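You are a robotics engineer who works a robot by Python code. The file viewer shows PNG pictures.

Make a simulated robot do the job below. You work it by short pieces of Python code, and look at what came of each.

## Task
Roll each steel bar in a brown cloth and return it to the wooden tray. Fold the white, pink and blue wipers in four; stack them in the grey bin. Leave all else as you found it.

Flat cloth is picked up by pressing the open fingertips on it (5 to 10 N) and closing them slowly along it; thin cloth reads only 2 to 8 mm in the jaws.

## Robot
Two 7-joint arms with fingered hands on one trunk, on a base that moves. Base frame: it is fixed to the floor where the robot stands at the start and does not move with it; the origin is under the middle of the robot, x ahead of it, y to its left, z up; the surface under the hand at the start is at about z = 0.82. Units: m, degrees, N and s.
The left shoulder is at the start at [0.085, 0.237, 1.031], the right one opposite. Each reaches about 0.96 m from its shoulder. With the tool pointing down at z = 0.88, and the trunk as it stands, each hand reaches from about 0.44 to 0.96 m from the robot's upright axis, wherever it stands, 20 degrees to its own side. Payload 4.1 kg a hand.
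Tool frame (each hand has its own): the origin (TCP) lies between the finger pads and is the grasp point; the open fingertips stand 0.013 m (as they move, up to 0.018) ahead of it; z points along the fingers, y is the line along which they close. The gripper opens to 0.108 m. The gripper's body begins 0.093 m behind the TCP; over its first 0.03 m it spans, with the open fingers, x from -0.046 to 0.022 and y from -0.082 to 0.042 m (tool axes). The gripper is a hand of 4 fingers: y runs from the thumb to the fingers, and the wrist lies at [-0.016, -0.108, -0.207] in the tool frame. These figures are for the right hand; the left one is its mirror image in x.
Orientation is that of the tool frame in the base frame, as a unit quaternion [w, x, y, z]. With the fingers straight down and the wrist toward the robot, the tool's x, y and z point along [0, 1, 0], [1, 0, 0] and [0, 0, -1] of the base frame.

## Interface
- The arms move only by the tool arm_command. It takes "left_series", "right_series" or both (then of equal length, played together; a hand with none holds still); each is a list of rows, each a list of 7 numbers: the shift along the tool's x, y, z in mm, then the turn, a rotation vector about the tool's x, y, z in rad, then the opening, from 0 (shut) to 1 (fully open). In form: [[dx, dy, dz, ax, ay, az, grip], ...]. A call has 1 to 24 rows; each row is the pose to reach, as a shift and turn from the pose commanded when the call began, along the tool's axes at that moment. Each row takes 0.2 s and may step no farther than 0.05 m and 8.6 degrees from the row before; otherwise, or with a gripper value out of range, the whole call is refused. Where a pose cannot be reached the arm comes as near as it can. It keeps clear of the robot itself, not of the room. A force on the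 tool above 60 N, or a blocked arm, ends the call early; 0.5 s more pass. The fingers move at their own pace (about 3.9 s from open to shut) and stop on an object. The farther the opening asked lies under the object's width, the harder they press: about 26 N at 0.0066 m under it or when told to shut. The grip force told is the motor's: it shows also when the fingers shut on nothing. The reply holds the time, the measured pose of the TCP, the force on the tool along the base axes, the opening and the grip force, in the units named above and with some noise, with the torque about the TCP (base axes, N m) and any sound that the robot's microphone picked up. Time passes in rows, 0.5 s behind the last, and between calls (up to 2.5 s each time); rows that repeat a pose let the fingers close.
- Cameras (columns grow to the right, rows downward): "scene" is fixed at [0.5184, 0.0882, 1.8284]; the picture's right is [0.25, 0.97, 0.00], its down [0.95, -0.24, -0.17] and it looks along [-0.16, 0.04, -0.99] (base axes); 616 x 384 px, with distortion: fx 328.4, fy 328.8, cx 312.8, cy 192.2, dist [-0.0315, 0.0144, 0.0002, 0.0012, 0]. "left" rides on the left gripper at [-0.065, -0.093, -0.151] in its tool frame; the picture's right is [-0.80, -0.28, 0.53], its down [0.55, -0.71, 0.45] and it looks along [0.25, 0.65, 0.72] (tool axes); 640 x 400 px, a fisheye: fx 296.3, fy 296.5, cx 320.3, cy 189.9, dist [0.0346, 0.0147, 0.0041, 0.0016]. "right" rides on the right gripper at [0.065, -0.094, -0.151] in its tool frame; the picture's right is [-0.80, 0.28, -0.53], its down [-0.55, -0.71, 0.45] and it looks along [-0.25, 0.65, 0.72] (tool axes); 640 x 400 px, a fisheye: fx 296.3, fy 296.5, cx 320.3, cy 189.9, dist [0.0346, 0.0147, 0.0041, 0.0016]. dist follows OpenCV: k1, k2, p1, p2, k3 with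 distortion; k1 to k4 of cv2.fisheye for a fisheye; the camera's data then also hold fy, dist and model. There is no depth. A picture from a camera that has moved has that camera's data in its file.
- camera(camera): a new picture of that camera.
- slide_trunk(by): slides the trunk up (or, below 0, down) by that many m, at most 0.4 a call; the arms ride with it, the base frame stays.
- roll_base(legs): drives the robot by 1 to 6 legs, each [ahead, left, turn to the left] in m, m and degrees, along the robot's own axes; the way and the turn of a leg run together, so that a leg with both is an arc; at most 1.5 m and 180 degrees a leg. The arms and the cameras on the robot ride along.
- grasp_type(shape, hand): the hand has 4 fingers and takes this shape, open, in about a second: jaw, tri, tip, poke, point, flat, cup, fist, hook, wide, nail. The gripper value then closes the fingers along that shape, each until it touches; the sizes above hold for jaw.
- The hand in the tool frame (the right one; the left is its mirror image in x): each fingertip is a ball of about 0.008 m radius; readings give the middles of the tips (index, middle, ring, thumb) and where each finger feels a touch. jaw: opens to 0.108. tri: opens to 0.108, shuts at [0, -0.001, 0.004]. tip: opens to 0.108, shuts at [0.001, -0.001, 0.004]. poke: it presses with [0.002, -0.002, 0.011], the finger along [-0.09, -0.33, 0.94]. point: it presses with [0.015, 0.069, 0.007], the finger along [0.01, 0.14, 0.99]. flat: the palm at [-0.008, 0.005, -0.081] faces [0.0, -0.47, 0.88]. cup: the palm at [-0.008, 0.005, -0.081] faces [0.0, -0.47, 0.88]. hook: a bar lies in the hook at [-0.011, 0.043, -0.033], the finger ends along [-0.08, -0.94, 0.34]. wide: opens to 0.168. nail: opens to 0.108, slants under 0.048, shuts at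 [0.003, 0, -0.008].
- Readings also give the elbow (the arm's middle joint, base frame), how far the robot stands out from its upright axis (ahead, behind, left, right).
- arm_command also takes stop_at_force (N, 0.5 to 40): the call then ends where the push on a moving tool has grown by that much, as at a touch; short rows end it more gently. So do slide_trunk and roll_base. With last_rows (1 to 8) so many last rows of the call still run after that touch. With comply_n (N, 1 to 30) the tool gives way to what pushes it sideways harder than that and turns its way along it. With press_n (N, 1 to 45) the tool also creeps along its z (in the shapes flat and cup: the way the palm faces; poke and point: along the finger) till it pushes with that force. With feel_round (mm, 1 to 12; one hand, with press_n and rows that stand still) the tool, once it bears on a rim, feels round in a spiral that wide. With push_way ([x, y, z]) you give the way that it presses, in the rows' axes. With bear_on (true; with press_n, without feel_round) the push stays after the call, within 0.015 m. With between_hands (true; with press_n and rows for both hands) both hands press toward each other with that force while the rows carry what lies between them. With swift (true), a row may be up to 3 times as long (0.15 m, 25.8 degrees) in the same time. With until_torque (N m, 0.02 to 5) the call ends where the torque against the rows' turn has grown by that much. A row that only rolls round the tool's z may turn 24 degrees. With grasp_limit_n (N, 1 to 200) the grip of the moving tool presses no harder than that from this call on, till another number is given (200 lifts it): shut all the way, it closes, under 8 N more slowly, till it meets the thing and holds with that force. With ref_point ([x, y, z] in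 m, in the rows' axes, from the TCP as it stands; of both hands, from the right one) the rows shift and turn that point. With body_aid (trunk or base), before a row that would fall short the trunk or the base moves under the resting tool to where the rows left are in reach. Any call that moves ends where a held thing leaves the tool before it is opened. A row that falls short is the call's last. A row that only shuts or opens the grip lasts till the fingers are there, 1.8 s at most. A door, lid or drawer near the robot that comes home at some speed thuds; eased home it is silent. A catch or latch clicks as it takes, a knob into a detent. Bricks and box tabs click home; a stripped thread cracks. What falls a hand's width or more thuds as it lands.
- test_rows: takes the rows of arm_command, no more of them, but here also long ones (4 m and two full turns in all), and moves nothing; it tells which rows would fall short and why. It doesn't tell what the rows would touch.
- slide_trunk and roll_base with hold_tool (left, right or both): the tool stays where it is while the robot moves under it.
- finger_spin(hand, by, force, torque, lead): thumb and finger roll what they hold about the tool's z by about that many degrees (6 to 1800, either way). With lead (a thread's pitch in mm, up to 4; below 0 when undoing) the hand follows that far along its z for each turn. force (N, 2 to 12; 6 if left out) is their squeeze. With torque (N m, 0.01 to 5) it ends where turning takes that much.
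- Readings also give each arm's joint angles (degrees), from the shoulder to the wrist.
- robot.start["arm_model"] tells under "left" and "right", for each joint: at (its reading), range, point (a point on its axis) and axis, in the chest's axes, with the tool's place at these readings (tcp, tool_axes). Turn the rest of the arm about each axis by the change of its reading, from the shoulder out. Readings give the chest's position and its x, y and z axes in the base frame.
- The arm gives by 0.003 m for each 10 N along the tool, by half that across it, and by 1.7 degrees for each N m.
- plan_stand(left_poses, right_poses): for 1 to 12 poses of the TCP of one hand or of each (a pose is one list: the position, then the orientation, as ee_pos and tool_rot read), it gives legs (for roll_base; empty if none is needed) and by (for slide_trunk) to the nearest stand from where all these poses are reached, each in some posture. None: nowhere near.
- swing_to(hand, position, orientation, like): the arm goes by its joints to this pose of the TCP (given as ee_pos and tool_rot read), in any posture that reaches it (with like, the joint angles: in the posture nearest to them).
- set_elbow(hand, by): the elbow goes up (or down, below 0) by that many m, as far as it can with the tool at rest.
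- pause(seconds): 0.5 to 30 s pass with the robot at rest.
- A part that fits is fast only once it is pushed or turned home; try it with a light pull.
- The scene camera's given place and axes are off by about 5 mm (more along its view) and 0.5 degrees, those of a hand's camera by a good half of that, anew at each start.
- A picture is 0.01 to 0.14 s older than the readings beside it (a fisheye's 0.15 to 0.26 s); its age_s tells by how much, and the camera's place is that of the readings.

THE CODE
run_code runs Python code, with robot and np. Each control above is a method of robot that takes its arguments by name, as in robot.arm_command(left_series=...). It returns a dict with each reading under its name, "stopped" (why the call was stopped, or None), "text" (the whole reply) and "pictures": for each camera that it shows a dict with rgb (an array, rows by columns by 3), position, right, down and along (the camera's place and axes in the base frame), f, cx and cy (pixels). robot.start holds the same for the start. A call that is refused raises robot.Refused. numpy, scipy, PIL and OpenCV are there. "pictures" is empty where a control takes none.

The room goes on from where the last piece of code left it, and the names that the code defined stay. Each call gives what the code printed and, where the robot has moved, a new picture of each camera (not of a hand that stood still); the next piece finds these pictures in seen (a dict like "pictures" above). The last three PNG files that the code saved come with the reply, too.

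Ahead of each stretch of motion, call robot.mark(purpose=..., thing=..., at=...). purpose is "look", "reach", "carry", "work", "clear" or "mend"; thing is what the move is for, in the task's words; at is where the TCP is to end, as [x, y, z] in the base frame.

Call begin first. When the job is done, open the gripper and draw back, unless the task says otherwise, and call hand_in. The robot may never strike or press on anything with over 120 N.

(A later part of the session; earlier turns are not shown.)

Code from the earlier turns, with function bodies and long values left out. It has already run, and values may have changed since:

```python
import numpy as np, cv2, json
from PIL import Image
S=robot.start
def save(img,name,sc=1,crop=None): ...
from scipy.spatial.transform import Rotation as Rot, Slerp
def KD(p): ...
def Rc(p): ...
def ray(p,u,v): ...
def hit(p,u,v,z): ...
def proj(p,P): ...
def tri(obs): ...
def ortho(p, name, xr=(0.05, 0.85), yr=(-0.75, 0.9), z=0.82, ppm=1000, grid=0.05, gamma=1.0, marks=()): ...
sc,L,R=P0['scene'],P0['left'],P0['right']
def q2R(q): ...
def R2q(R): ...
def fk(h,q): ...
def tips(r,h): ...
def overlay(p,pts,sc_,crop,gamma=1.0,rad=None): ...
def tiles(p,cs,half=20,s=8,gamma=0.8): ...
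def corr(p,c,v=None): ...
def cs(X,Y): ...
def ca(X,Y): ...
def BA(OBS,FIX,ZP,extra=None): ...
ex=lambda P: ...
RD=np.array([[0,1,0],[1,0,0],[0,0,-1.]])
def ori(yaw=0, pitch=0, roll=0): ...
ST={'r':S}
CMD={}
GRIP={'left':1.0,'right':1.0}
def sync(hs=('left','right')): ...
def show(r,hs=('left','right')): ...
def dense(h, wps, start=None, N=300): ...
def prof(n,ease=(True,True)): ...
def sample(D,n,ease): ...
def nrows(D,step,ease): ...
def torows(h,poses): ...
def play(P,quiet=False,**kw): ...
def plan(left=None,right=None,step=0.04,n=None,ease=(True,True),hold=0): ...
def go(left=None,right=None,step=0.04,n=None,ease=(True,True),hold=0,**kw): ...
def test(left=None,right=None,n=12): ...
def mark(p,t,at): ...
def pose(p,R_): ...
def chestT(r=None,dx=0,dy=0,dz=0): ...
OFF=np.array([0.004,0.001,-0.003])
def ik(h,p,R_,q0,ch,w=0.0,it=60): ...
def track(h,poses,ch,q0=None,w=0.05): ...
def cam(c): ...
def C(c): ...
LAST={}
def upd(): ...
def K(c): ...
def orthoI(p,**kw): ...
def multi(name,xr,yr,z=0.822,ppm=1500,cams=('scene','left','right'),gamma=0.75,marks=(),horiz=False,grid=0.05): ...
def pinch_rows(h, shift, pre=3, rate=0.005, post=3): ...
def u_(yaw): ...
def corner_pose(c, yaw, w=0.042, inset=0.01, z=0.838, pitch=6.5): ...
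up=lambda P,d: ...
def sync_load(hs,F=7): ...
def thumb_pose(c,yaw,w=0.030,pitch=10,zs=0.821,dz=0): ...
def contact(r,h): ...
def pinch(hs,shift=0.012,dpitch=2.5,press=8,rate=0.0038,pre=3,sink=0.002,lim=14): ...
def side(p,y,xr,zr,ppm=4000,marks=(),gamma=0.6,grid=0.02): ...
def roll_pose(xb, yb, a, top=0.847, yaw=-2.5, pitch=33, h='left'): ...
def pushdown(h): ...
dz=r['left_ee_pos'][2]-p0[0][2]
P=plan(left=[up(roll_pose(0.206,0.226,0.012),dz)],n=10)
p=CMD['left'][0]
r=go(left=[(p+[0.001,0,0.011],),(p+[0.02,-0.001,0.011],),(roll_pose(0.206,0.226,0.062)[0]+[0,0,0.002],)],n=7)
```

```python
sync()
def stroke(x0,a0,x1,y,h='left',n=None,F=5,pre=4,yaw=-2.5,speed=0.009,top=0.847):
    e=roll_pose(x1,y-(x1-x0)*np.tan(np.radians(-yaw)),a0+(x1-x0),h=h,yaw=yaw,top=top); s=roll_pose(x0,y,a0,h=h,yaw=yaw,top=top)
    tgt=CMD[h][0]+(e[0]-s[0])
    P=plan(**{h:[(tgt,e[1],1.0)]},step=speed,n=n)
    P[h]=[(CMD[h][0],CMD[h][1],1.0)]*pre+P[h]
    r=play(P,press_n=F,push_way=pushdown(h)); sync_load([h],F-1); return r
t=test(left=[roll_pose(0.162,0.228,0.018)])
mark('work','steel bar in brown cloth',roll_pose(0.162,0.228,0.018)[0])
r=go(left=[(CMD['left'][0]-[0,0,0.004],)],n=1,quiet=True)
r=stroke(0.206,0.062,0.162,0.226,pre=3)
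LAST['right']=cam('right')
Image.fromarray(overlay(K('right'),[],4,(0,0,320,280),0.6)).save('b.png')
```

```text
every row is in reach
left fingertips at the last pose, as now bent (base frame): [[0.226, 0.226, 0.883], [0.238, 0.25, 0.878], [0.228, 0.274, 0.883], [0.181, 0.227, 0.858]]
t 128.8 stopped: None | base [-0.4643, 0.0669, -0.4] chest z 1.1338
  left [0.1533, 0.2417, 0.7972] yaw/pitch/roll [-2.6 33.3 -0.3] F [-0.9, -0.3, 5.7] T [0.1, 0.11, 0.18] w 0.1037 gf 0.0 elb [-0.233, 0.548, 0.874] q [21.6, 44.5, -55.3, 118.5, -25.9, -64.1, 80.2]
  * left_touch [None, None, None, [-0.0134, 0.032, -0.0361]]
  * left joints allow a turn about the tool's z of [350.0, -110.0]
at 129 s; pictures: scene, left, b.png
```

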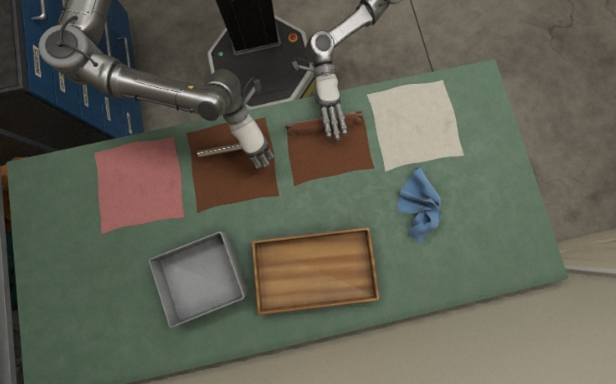

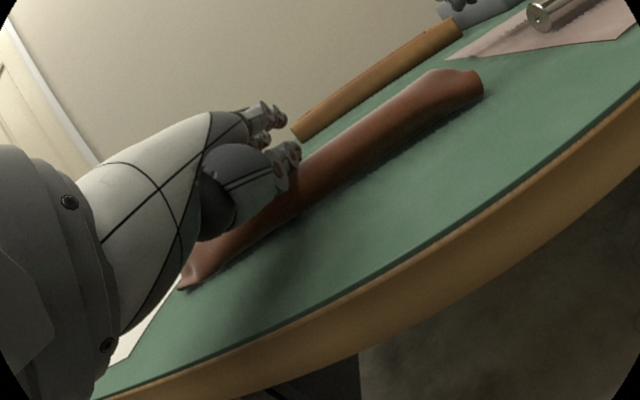

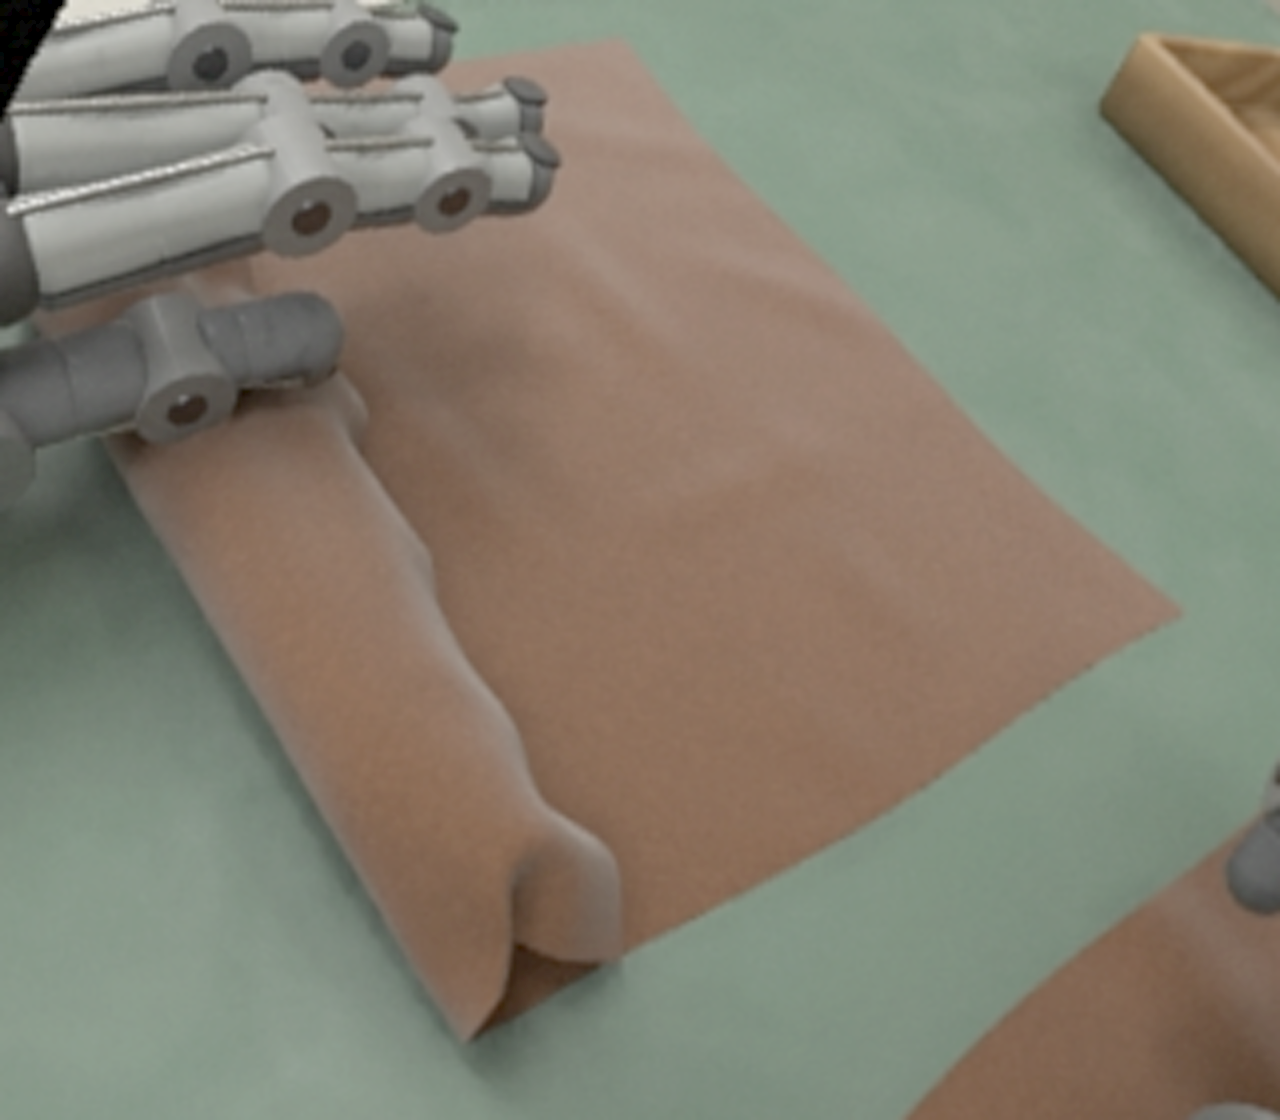

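```python
upd();LAST['right']=cam('right')
a=orthoI(K('scene'),xr=(0.12,0.36),yr=(0.04,0.4),z=0.835,ppm=2800,grid=0.02,gamma=0.55)
print(contact(r,'left'))
mark('work','steel bar in brown cloth',roll_pose(0.197,0.227,0.053)[0])
r=stroke(0.161,0.020,0.196,0.228,pre=0)
LAST['right']=cam('right');LAST['scene']=cam('scene')
b=orthoI(K('scene'),xr=(0.12,0.36),yr=(0.04,0.4),z=0.835,ppm=2800,grid=0.02,gamma=0.55)
Image.fromarray(np.vstack([a,b])).save('a.png')
Image.fromarray(overlay(K('right'),[],4,(0,0,320,280),0.6)).save('b.png')
```

```text
[0.15960504 0.22825698 0.84501529]
t 131.5 stopped: None | base [-0.4643, 0.0669, -0.4] chest z 1.1338
  left [0.2225, 0.2391, 0.7971] yaw/pitch/roll [-2.2 32.8 -0.1] F [-1.6, 0.3, 7.0] T [-0.07, 0.39, 0.14] w 0.1037 gf 0.0 elb [-0.192, 0.523, 0.88] q [27.9, 41.1, -53.2, 107.9, -20.6, -59.3, 78.4]
  * left_touch [None, None, None, [-0.0107, 0.0006, -0.057]]
  * left joints allow a turn about the tool's z of [350.0, -130.0]
at 131 s; pictures: scene, left, a.png, b.png
```

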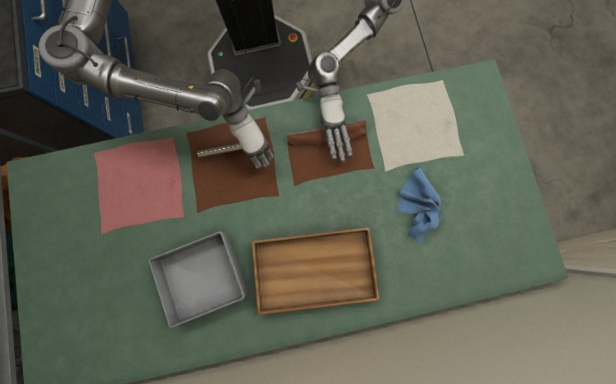

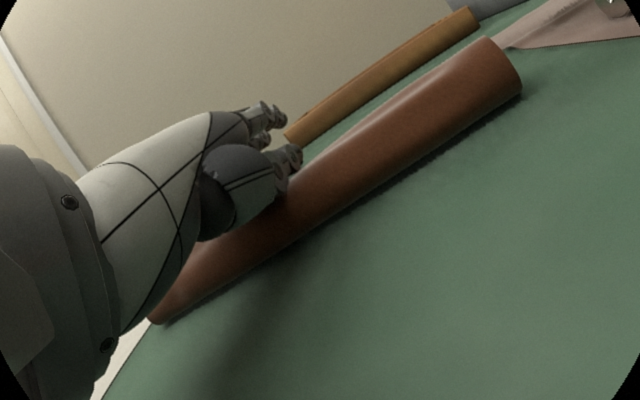

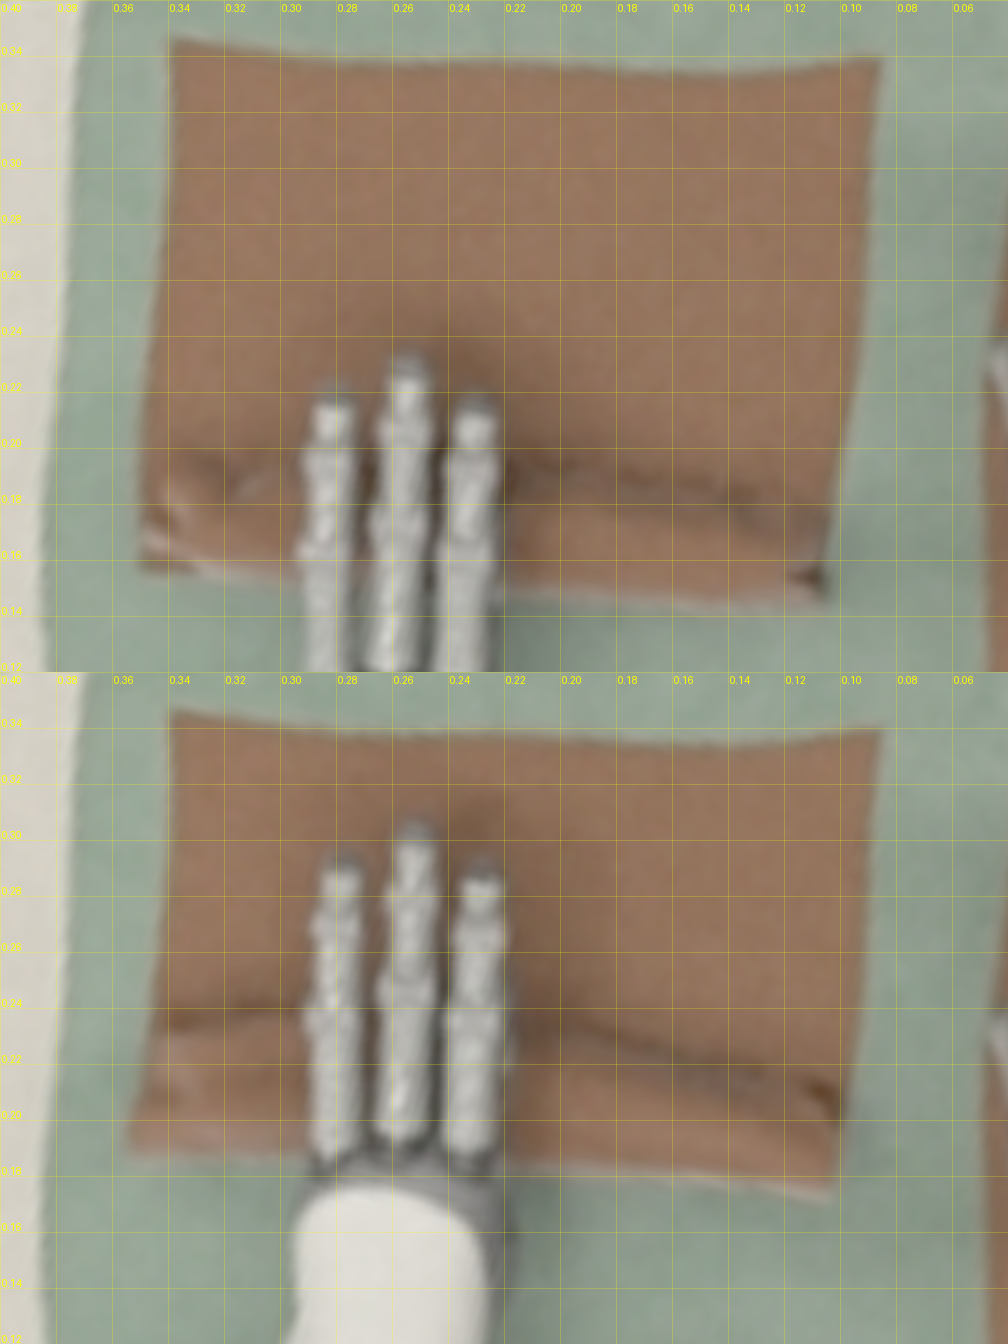

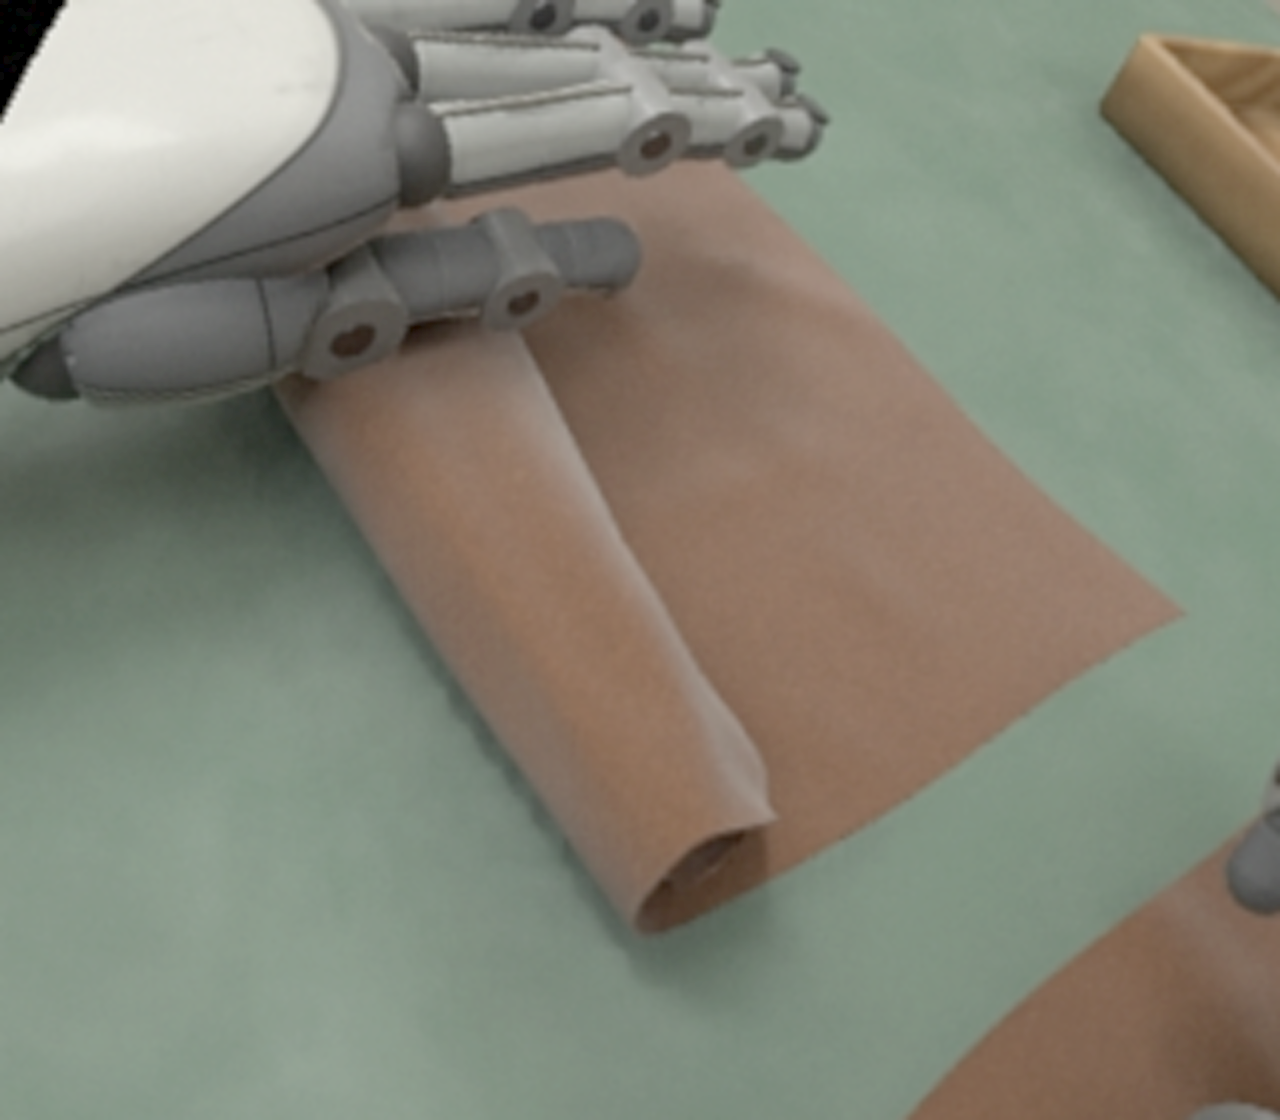

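```python
mark('work','steel bar in brown cloth',roll_pose(0.24,0.225,0.10)[0])
r=stroke(0.195,0.056,0.238,0.227,pre=0)
LAST['right']=cam('right');LAST['scene']=cam('scene')
b=orthoI(K('scene'),xr=(0.16,0.38),yr=(0.04,0.4),z=0.835,ppm=2800,grid=0.02,gamma=0.55)
Image.fromarray(b).save('a.png')
Image.fromarray(overlay(K('right'),[],4,(0,0,320,280),0.6)).save('b.png')
```

```text
t 134.6 stopped: stopped in row 10 (left hand): the arm was blocked (forearm on something outside); the commanded pose is now the measured one | base [-0.4648, 0.0668, -0.3] chest z 1.1337
  left [0.2741, 0.2351, 0.8084] yaw/pitch/roll [-2.4 33.3  0.3] F [-0.7, -0.9, 0.8] T [0.16, 0.06, 0.19] w 0.1037 gf 0.1 elb [-0.161, 0.502, 0.888] q [33.0, 38.3, -51.7, 99.8, -17.2, -55.4, 76.2]
  * left joints allow a turn about the tool's z of [350.0, -170.0]
  * the left forearm leant on something, up to 62 N 
  * hardest press of base, trunk or arm so far 58 N
  * stops so far 1
  * stopped in row 10 (left hand) the arm was blocked (forearm on something outside); the commanded pose is now the measured one
at 135 s; hardest press of base, trunk or arm so far: 58 N; pictures: scene, left, a.png, b.png
```

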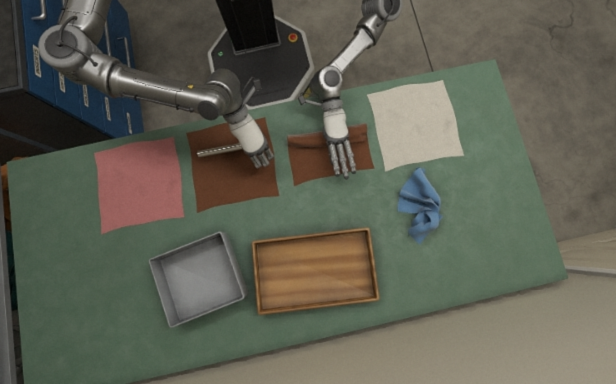

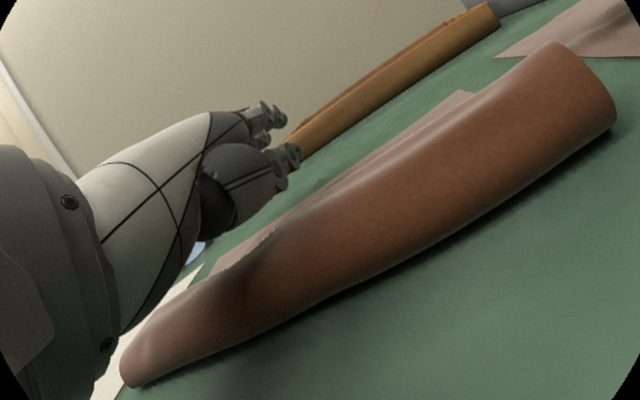

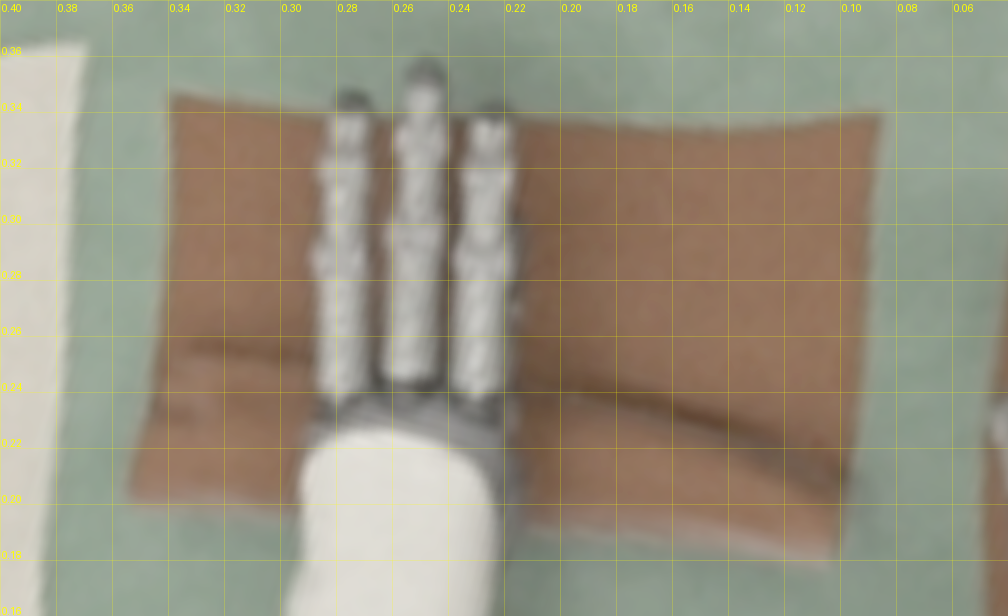

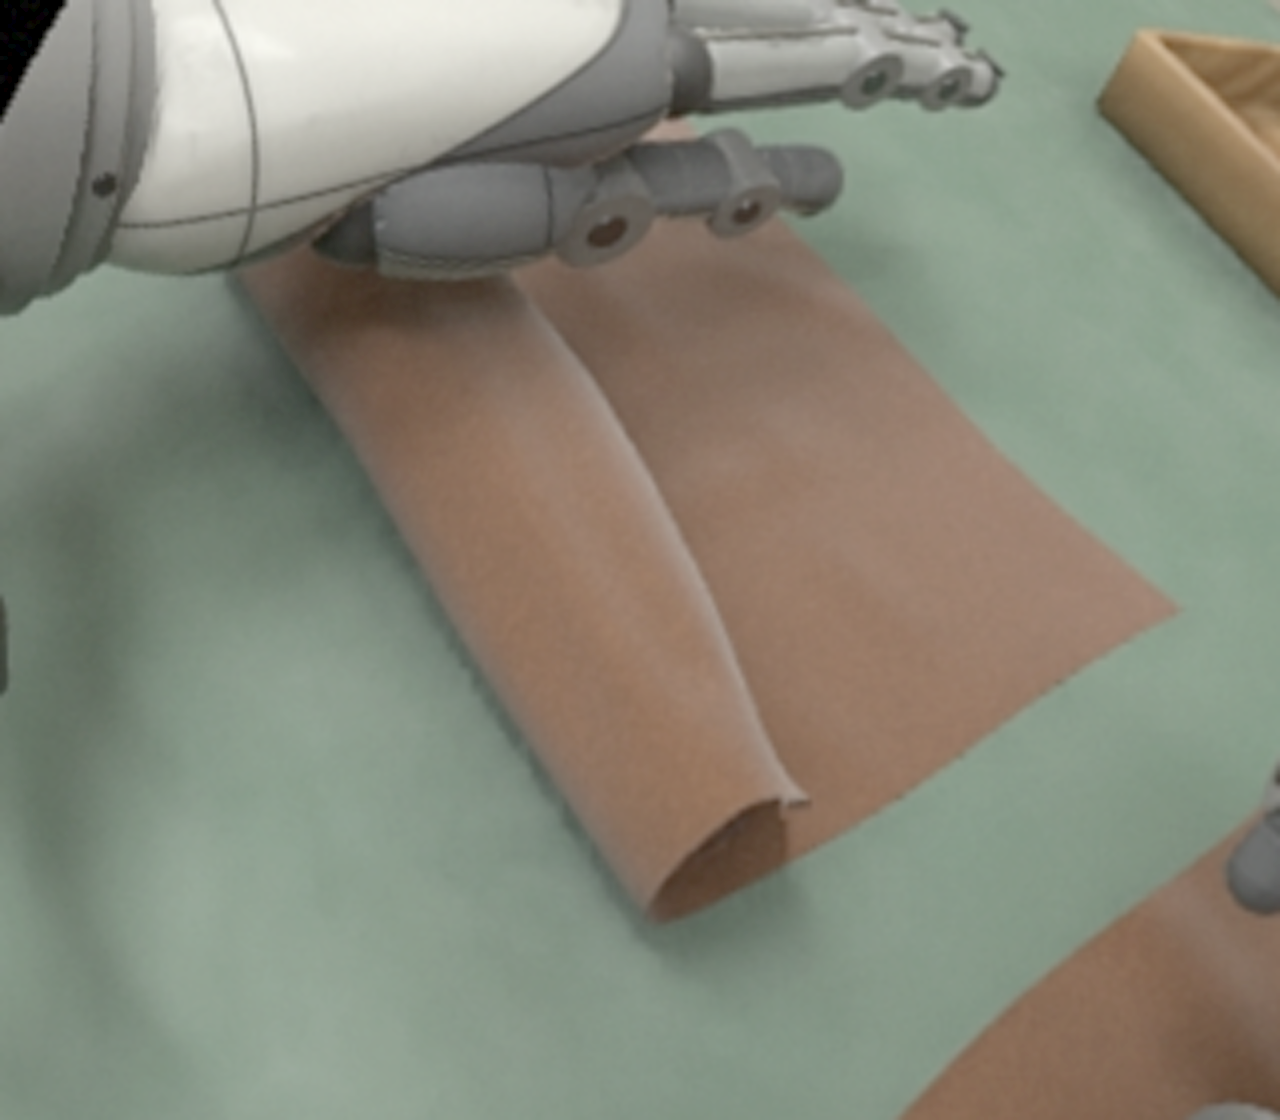

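```python
upd()
def armpts(r,h):
    t,Rr,pts,axs=fk(h,r[h+'_joint angles']); c,Rc_=chestT(r); P=pts@Rc_.T+c; A=axs@Rc_.T
    P=P+(np.array(r[h+'_ee_pos'])-(Rc_@t+c)); return P,A
ims=[]
for h,crop in(('left',(350,90,500,240)),('right',(100,230,250,380))):
    P,A=armpts(S,h); print(h,P.round(3),A[5].round(2))
    ims.append(overlay(corr(sc,'scene'),[P[5]+A[5]*t for t in np.arange(-0.12,0.121,0.02)],6,crop,0.8))
Image.fromarray(np.hstack(ims)).save('a.png')
for h in('left','right'):
    P,A=armpts(ST['r'],h); print('now',h,P[3:].round(3),A[5].round(2))
```

```text
left [[0.074 0.167 1.022]
 [0.089 0.238 1.028]
 [0.145 0.335 1.001]
 [0.299 0.551 0.952]
 [0.361 0.485 1.013]
 [0.476 0.352 1.167]
 [0.51  0.352 1.123]] [-0.63 -0.61 -0.48]
right [[ 0.075 -0.165  1.022]
 [ 0.096 -0.231  1.045]
 [ 0.189 -0.292  1.076]
 [ 0.418 -0.408  1.159]
 [ 0.492 -0.343  1.209]
 [ 0.557 -0.126  1.266]
 [ 0.59  -0.126  1.222]] [-0.63  0.61 -0.48]
now left [[-0.159  0.502  0.885]
 [-0.079  0.429  0.863]
 [ 0.07   0.259  0.921]
 [ 0.122  0.257  0.903]] [-0.33 -0.22 -0.92]
now right [[-0.024 -0.327  1.144]
 [ 0.051 -0.247  1.134]
 [ 0.101 -0.026  1.074]
 [ 0.136 -0.017  1.033]] [-0.75  0.31 -0.58]
at 135 s; hardest press of base, trunk or arm so far: 58 N; pictures: a.png
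```

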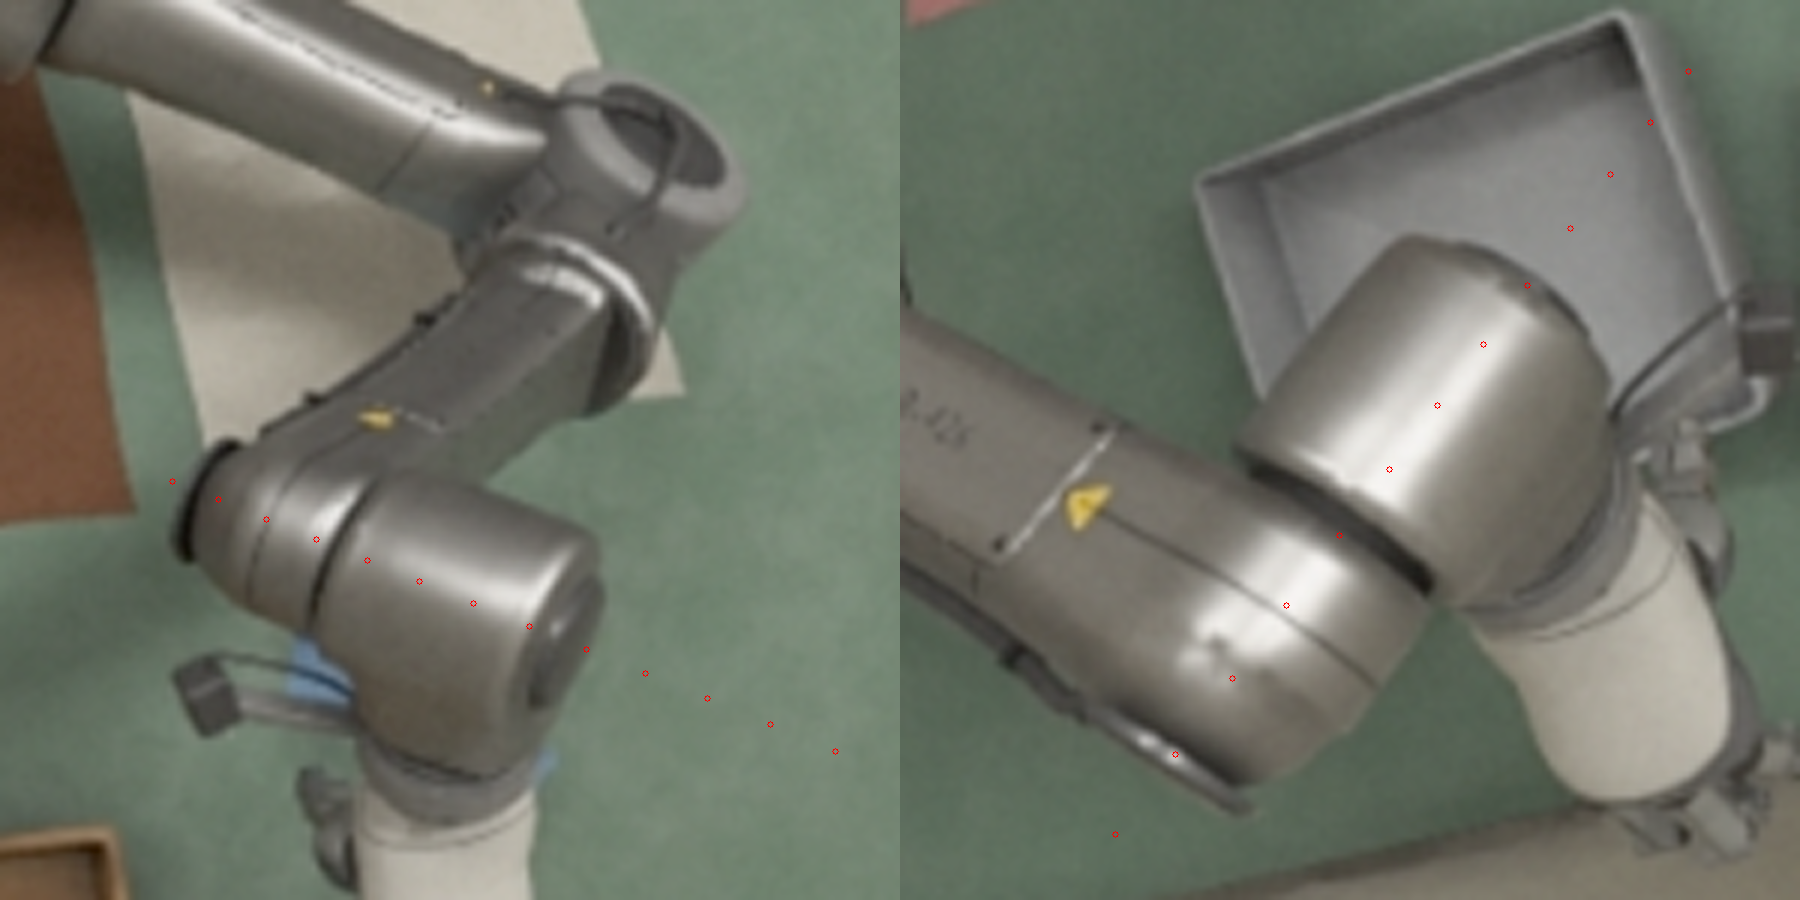

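```python
def body(h,q,ch):
    t,Rr,pts,axs=fk(h,q); P=pts@ch[1].T+ch[0]+OFF; A=axs@ch[1].T
    s=1 if h=='left' else -1; a6=A[5]*s
    sp=[(P[5]+a6*0.080,0.037),(P[5]+a6*0.095,0.027),(P[5]-a6*0.015,0.040),(P[5]+a6*0.03,0.037),(P[3],0.065)]
    for u in np.linspace(0,1,6): sp.append((P[4]*(1-u)+(P[5]+a6*0.065)*u,0.042))
    for u in np.linspace(0,1,5): sp.append((P[2]*(1-u)+P[3]*u,0.052))
    T=ch[1]@t+ch[0]+OFF; sp.append((T+ch[1]@Rr@np.array([-0.065*s,-0.094,-0.151]),0.022))
    return sp
BOX={'table':((0.05,-0.8,0.0),(0.82,0.85,0.82)),'tray':((0.47,-0.1,0.8),(0.73,0.27,0.86)),'bin':((0.42,-0.36,0.8),(0.65,-0.11,0.91)),'wall':((0.78,-2,0),(2,2,3)),'cab':((-1.2,-1.5,0),(-0.15,-0.62,0.95))}
def clear(h,q,ch):
    best=(9,None)
    for c,rad in body(h,q,ch):
        for n,(lo,hi) in BOX.items():
            d=np.linalg.norm(np.maximum(0,np.maximum(np.array(lo)-c,c-np.array(hi))))-rad
            if d<best[0]: best=(round(float(d),3),n)
    return best
def track(h,poses,ch=None,q0=None,w=0.0):
    ch=ch or chestT(); q=np.array(ST['r'][h+'_joint angles'] if q0 is None else q0,float)
    t,Rr,_,_=fk(h,q); p0=ch[1]@t+ch[0]+OFF; R0=ch[1]@Rr
    for P_ in poses:
        p,R_=P_[0],P_[1]; sl=Slerp([0,1],Rot.from_matrix([R0,R_])); cl=[]
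        for s in np.linspace(0,1,7)[1:]:
            q,e,pts=ik(h,p0+(np.array(p)-p0)*s,sl(s).as_matrix(),q,ch,w); cl.append(clear(h,q,ch))
        print(' ',h,np.round(p,3),'err %.4f'%e,q.round(0),'elb',pts[3].round(2),'clear',min(cl),cl[-1]); p0=np.array(p);R0=R_
    return q
print('now',clear('left',ST['r']['left_joint angles'],chestT()))
for pit in(29,24,20):
    print('left pitch',pit); track('left',[roll_pose(0.207,0.225,0.06,pitch=pit),roll_pose(0.16,0.225,0.01,pitch=pit),roll_pose(0.33,0.225,0.05,pitch=pit)])
for dz in(0,-0.11):
  for pit in(33,28):
    print('right pitch',pit,dz); track('right',[roll_pose(0.17,0.225,0.01,pitch=pit,h='right'),roll_pose(0.35,0.225,0.09,pitch=pit,h='right'),roll_pose(0.17,-0.085,0.01,pitch=pit,h='right'),roll_pose(0.35,-0.085,0.09,pitch=pit,h='right')],chestT(dz=dz))
```

```text
now (-0.009, 'table')
left pitch 29
  left [0.237 0.238 0.798] err 0.0001 [ 31.  41. -53. 107. -13. -61.  74.] elb [-0.17  0.52  0.89] clear (-0.005, 'table') (0.017, 'table')
  left [0.14  0.24  0.806] err 0.0000 [ 22.  44. -54. 123. -19. -70.  75.] elb [-0.23  0.55  0.87] clear (0.029, 'table') (0.078, 'table')
  left [0.35  0.238 0.8  ] err 0.0000 [ 42.  35. -53.  84.  -7. -48.  73.] elb [-0.11  0.47  0.91] clear (-0.002, 'table') (-0.002, 'table')
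left pitch 24
  left [0.232 0.238 0.795] err 0.0000 [ 33.  41. -53. 108.  -5. -64.  72.] elb [-0.16  0.52  0.9 ] clear (-0.002, 'table') (0.029, 'table')
  left [0.135 0.24  0.808] err 0.0000 [ 25.  45. -54. 125. -11. -74.  73.] elb [-0.21  0.55  0.88] clear (0.041, 'table') (0.087, 'table')
  left [0.345 0.238 0.798] err 0.0000 [ 44.  36. -53.  86.   2. -52.  68.] elb [-0.1   0.47  0.92] clear (0.019, 'table') (0.019, 'table')
left pitch 20
  left [0.229 0.238 0.793] err 0.0000 [ 35.  42. -53. 109.   0. -66.  70.] elb [-0.15  0.52  0.9 ] clear (-0.0, 'table') (0.039, 'table')
  left [0.132 0.24  0.81 ] err 0.0000 [ 27.  46. -54. 127.  -5. -77.  72.] elb [-0.2   0.55  0.89] clear (0.05, 'table') (0.095, 'table')
  left [0.342 0.238 0.797] err 0.0000 [ 45.  36. -54.  86.   8. -55.  65.] elb [-0.09  0.47  0.93] clear (0.035, 'table') (0.035, 'table')
right pitch 33 0
  right [0.152 0.212 0.805] err 0.0002 [  86.    7.  -94.   90. -164.   95.  -66.] elb [-0.   -0.08  1.09] clear (0.06, 'table') (0.06, 'table')
  right [0.412 0.208 0.797] err 0.0335 [  82.   -9.  -75.   16. -164.   41.  -91.] elb [-0.06  0.04  1.06] clear (0.032, 'table') (0.041, 'table')
  right [ 0.152 -0.098  0.805] err 0.0024 [ 108.   20. -144.  120. -164.   84.  -15.] elb [ 0.   -0.14  1.25] clear (0.032, 'table') (0.06, 'table')
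  right [ 0.412 -0.102  0.797] err 0.0002 [  99.   17. -147.   64. -161.   39.  -28.] elb [ 0.01 -0.14  1.18] clear (0.031, 'table') (0.031, 'table')
right pitch 28 0
  right [0.148 0.212 0.807] err 0.0002 [  82.    9.  -87.   91. -164.   95.  -74.] elb [ 0.   -0.1   1.07] clear (0.071, 'table') (0.071, 'table')
  right [0.407 0.209 0.792] err 0.0371 [  81.   -9.  -65.   16. -164.   40. -101.] elb [-0.05  0.04  1.06] clear (0.041, 'table') (0.051, 'table')
  right [ 0.148 -0.098  0.807] err 0.0135 [ 104.   34. -132.  122. -164.   80.  -33.] elb [-0.01 -0.23  1.25] clear (0.041, 'table') (0.071, 'table')
  right [ 0.407 -0.101  0.792] err 0.0000 [  98.   22. -139.   62. -155.   33.  -42.] elb [ 0.01 -0.17  1.19] clear (0.039, 'table') (0.039, 'table')
right pitch 33 -0.11
  right [0.152 0.212 0.805] err 0.0000 [  88.   13.  -79.   99. -163.  102.  -80.] elb [ 0.01 -0.11  1.01] clear (0.054, 'table') (0.061, 'table')
  right [0.412 0.208 0.797] err 0.0000 [  88.    1.  -72.   35. -163.   53. -100.] elb [-0.01 -0.04  1.  ] clear (0.031, 'table') (0.031, 'table')
  right [ 0.152 -0.098  0.805] err 0.0126 [  87.   59.  -93.  131. -164.   85.  -71.] elb [-0.07 -0.39  1.09] clear (0.032, 'table') (0.062, 'table')
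  right [ 0.412 -0.102  0.797] err 0.0001 [  89.   43.  -97.   74. -157.   44.  -82.] elb [-0.01 -0.3   1.08] clear (0.031, 'table') (0.031, 'table')
right pitch 28 -0.11
  right [0.148 0.212 0.807] err 0.0000 [  89.   14.  -78.   98. -156.  100.  -80.] elb [ 0.01 -0.12  1.02] clear (0.062, 'table') (0.071, 'table')
  right [0.407 0.209 0.792] err 0.0001 [  89.    1.  -71.   32. -156.   52. -107.] elb [-0.01 -0.04  1.  ] clear (0.039, 'table') (0.039, 'table')
  right [ 0.148 -0.098  0.807] err 0.0001 [  79.   61.  -81.  130. -159.   82.  -82.] elb [-0.08 -0.42  1.06] clear (0.041, 'table') (0.071, 'table')
  right [ 0.407 -0.101  0.792] err 0.0001 [  82.   44.  -82.   72. -150.   45. -101.] elb [-0.02 -0.32  1.04] clear (0.039, 'table') (0.039, 'table')
at 135 s; hardest press of base, trunk or arm so far: 58 N; pictures: none, as the robot has not moved
```

```python
sync()
def stroke(x0,a0,x1,y,h='left',n=None,F=5,pre=4,yaw=-2.5,speed=0.009,top=0.847,pitch=24,yaw1=None):
    yaw1=yaw if yaw1 is None else yaw1
    e=roll_pose(x1,y-(x1-x0)*np.tan(np.radians(-yaw)),a0+(x1-x0),h=h,yaw=yaw1,top=top,pitch=pitch); s=roll_pose(x0,y,a0,h=h,yaw=yaw,top=top,pitch=pitch)
    tgt=CMD[h][0]+(e[0]-s[0])
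    q=ST['r'][h+'_joint angles']; q1,err,_=ik(h,tgt-[0,0,0.004],e[1],q,chestT()); cl=clear(h,q1,chestT())
    if cl[0]<0.008: print('too close',cl); return ST['r']
    P=plan(**{h:[(tgt,e[1],1.0)]},step=speed,n=n)
    P[h]=[(CMD[h][0],CMD[h][1],1.0)]*pre+P[h]
    r=play(P,press_n=F,push_way=pushdown(h)); sync_load([h],F-1); return r
p0=roll_pose(0.207,0.225,0.055,pitch=28,top=0.845)
mark('mend','steel bar in brown cloth',roll_pose(0.162,0.227,0.01,pitch=28)[0])
r=go(left=[up(p0,0.012),up(p0,0.001)],n=5)
r=stroke(0.207,0.055,0.162,0.225,pitch=28,pre=3)
LAST['right']=cam('right');LAST['scene']=cam('scene')
def look_roll(xr=(0.12,0.36),yr=(0.04,0.4),c='right',crop=(0,0,320,280)):
    LAST[c]=cam(c);LAST['scene']=cam('scene')
    Image.fromarray(orthoI(K('scene'),xr=xr,yr=yr,z=0.835,ppm=2800,grid=0.02,gamma=0.55)).save('a.png')
    Image.fromarray(overlay(K(c),[],4,crop,0.6)).save('b.png')
look_roll()
```

```text
t 136.1 stopped: None | base [-0.4648, 0.0724, -0.7] chest z 1.1332
  left [0.2308, 0.238, 0.7967] yaw/pitch/roll [-2.3 28.2 -0. ] F [-0.9, 1.5, 1.3] T [-0.08, 0.22, -0.14] w 0.1037 gf 0.1 elb [-0.178, 0.52, 0.888] q [30.8, 40.9, -53.0, 107.7, -12.6, -61.5, 74.5]
  * left joints allow a turn about the tool's z of [350.0, -120.0]
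  * hardest press of base, trunk or arm so far 58 N
  * stops so far 1
t 139.5 stopped: None | base [-0.4648, 0.0724, -0.7] chest z 1.1331
  left [0.1411, 0.2423, 0.798] yaw/pitch/roll [-2.2 28.2 -0.3] F [0.9, -2.0, 6.0] T [0.16, 0.03, 0.25] w 0.1037 gf 0.0 elb [-0.235, 0.543, 0.869] q [21.2, 43.4, -52.8, 121.9, -18.7, -68.4, 74.0]
  * left_touch [None, None, None, [-0.0139, 0.0462, -0.0283]]
  * left joints allow a turn about the tool's z of [120.0, -100.0]
  * hardest press of base, trunk or arm so far 58 N
  * stops so far 1
at 140 s; hardest press of base, trunk or arm so far: 58 N; pictures: scene, left, a.png, b.png
```

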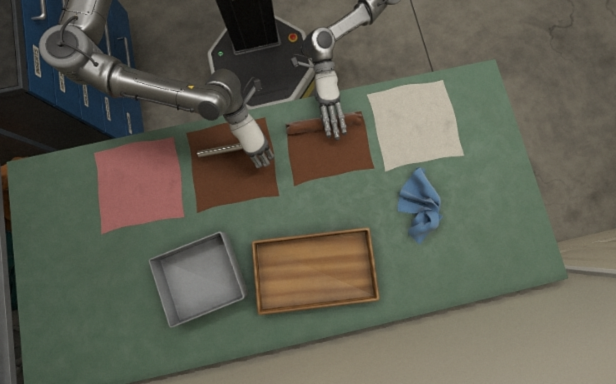

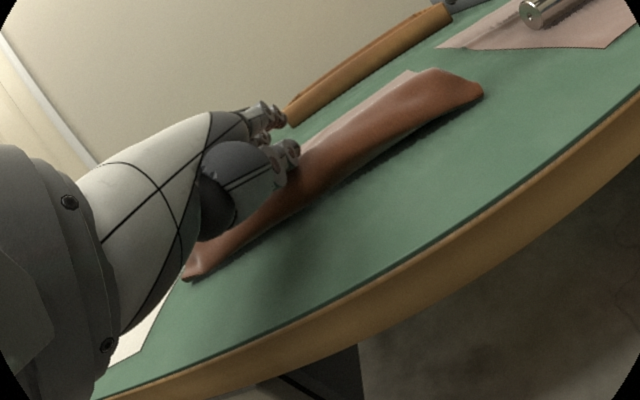

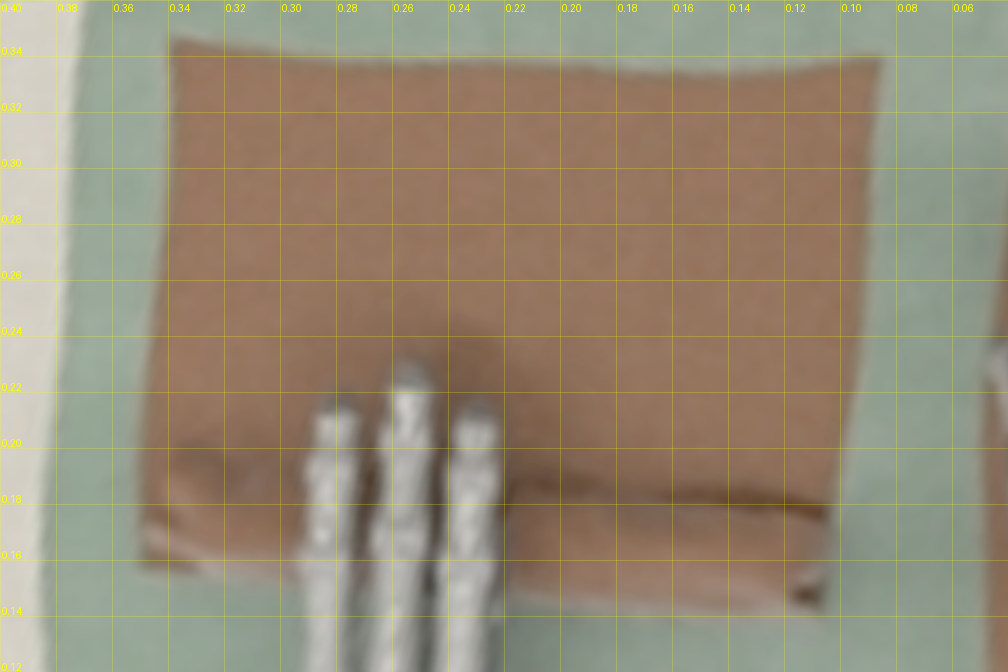

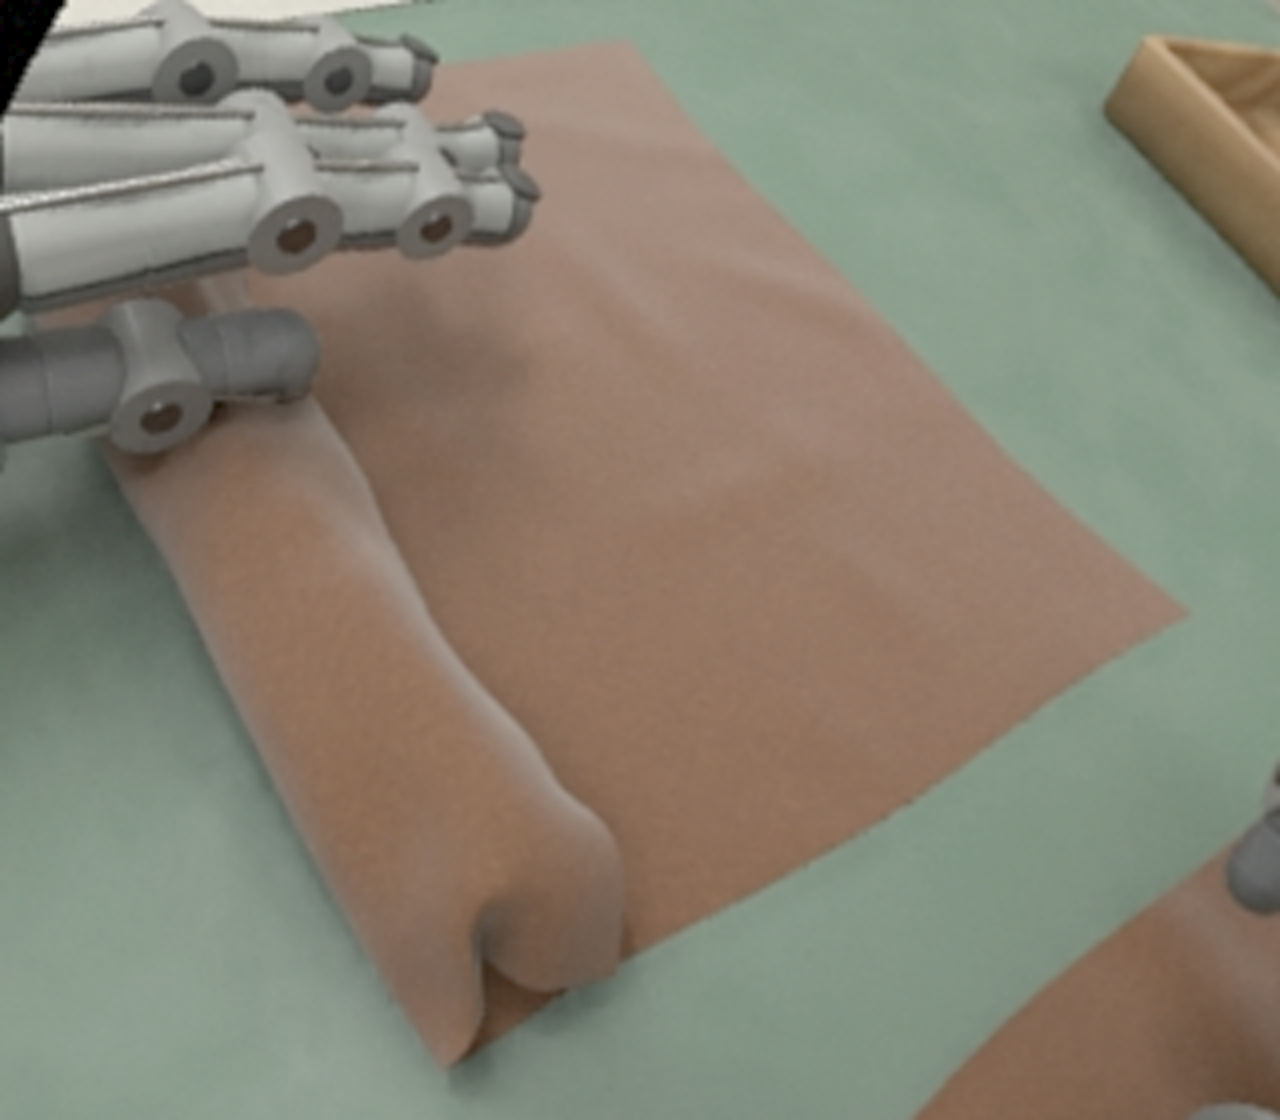

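```python
def ori2(yaw,pitch,roll):
    return (Rot.from_euler('z',yaw,degrees=True)*Rot.from_euler('y',-pitch,degrees=True)*Rot.from_euler('x',roll,degrees=True)).as_matrix()@RD
def grip_pose(c,yaw,off,pitch,roll,g,dz=0,dx=0,depth=0.0025):
    # c: the bar's centre; off: along the bar; the bar's axis lies 'depth' ahead of the TCP
    R_=ori2(yaw,pitch,roll); return np.array(c)+u_(yaw+90)*off+u_(yaw)*dx+[0,0,dz]-R_[:,2]*depth,R_,g
mark('reach','steel bar in brown cloth',(0.17,0.30,0.875))
p=CMD['left'][0]
r=go(left=[(p+[0,0,0.025],),((0.168,0.297,0.878),ori2(-3.5,8,-9))],step=0.035,quiet=True)
r=robot.grasp_type(shape='jaw',hand='left');ST['r']=r;sync();GRIP['left']=1.0;show(r)
cb=(0.166,0.225,0.8335)
wl=[grip_pose(cb,-3.5,0.072,0,-9,0.55,dz=0.003),grip_pose(cb,-3.5,0.072,-42,-9,0.1,dz=0.013,dx=0.01)]
wr=[grip_pose(cb,-3.5,-0.072,0,9,0.55,dz=0.04),grip_pose(cb,-3.5,-0.072,0,9,0.55,dz=0.003),grip_pose(cb,-3.5,-0.072,-42,9,0.1,dz=0.013,dx=0.01)]
t=test(left=wl,right=wr,n=20)
track('left',wl);track('right',wr)
```

```text
t 143.0 stopped: None | base [-0.4648, 0.0724, -0.7] chest z 1.1339
  left [0.1687, 0.2956, 0.8766] yaw/pitch/roll [-4.8  7.7 -8.8] F [-0.1, 1.4, 0.6] T [-0.26, 0.04, -0.15] w 0.1072 gf 0.1 elb [-0.186, 0.597, 0.975] q [33.8, 57.1, -39.6, 125.6, 32.6, -71.4, 63.9]
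  right [0.2182, 0.0219, 0.8753] yaw/pitch/roll [14.7  4.4 -0.1] F [-0.4, 1.4, -0.4] T [-0.32, -0.08, -0.15] w 0.034 gf 0.1 elb [-0.027, -0.326, 1.147] q [80.4, 44.8, -76.1, 93.3, -126.2, 59.6, -119.4]
  * hardest press of base, trunk or arm so far 58 N
  * stops so far 1
every row is in reach
left fingertips at the last pose, as now bent (base frame): [[0.227, 0.285, 0.806], [0.228, 0.304, 0.801], [0.234, 0.322, 0.801], [0.137, 0.306, 0.884]]
right fingertips at the last pose, as now bent (base frame): [[0.191, 0.159, 0.83], [0.188, 0.141, 0.828], [0.188, 0.123, 0.828], [0.152, 0.151, 0.863]]
  left [0.17  0.297 0.839] err 0.0001 [ 36.  56. -42. 121.  39. -73.  62.] elb [-0.17  0.59  0.97] clear (0.15, 'table') (0.15, 'table')
  left [0.182 0.297 0.848] err 0.0000 [ 58.  46. -47.  86.  80. -99.  49.] elb [-0.06  0.51  1.03] clear (0.161, 'table') (0.175, 'table')
  right [0.162 0.153 0.876] err 0.0000 [  83.   28.  -73.   92. -130.   78.  -90.] elb [ 0.01 -0.22  1.12] clear (0.179, 'table') (0.193, 'table')
  right [0.162 0.153 0.839] err 0.0000 [  80.   26.  -75.   91. -134.   76.  -89.] elb [ 0.01 -0.21  1.1 ] clear (0.156, 'table') (0.156, 'table')
  right [0.173 0.152 0.848] err 0.0000 [  79.   16.  -65.   46.  -94.   86. -128.] elb [ 0.01 -0.15  1.08] clear (0.168, 'table') (0.188, 'table')
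at 143 s; hardest press of base, trunk or arm so far: 58 N; pictures: scene, left
```

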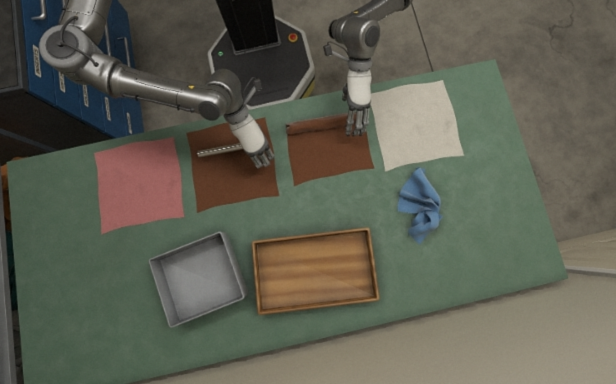

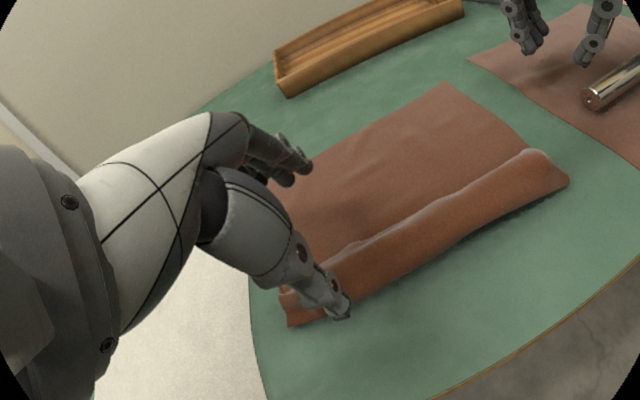

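```python
upd();LAST['right']=cam('right')
Image.fromarray(overlay(K('left'),[],4,(260,120,590,350),0.6)).save('a.png')
Image.fromarray(overlay(K('right'),[],4,(0,20,260,300),0.6)).save('b.png')
multi('c.png',(0.12,0.23),(0.08,0.38),z=0.835,ppm=3500,grid=0.02,gamma=0.55)
```

```text
at 143 s; hardest press of base, trunk or arm so far: 58 N; pictures: a.png, b.png, c.png
```

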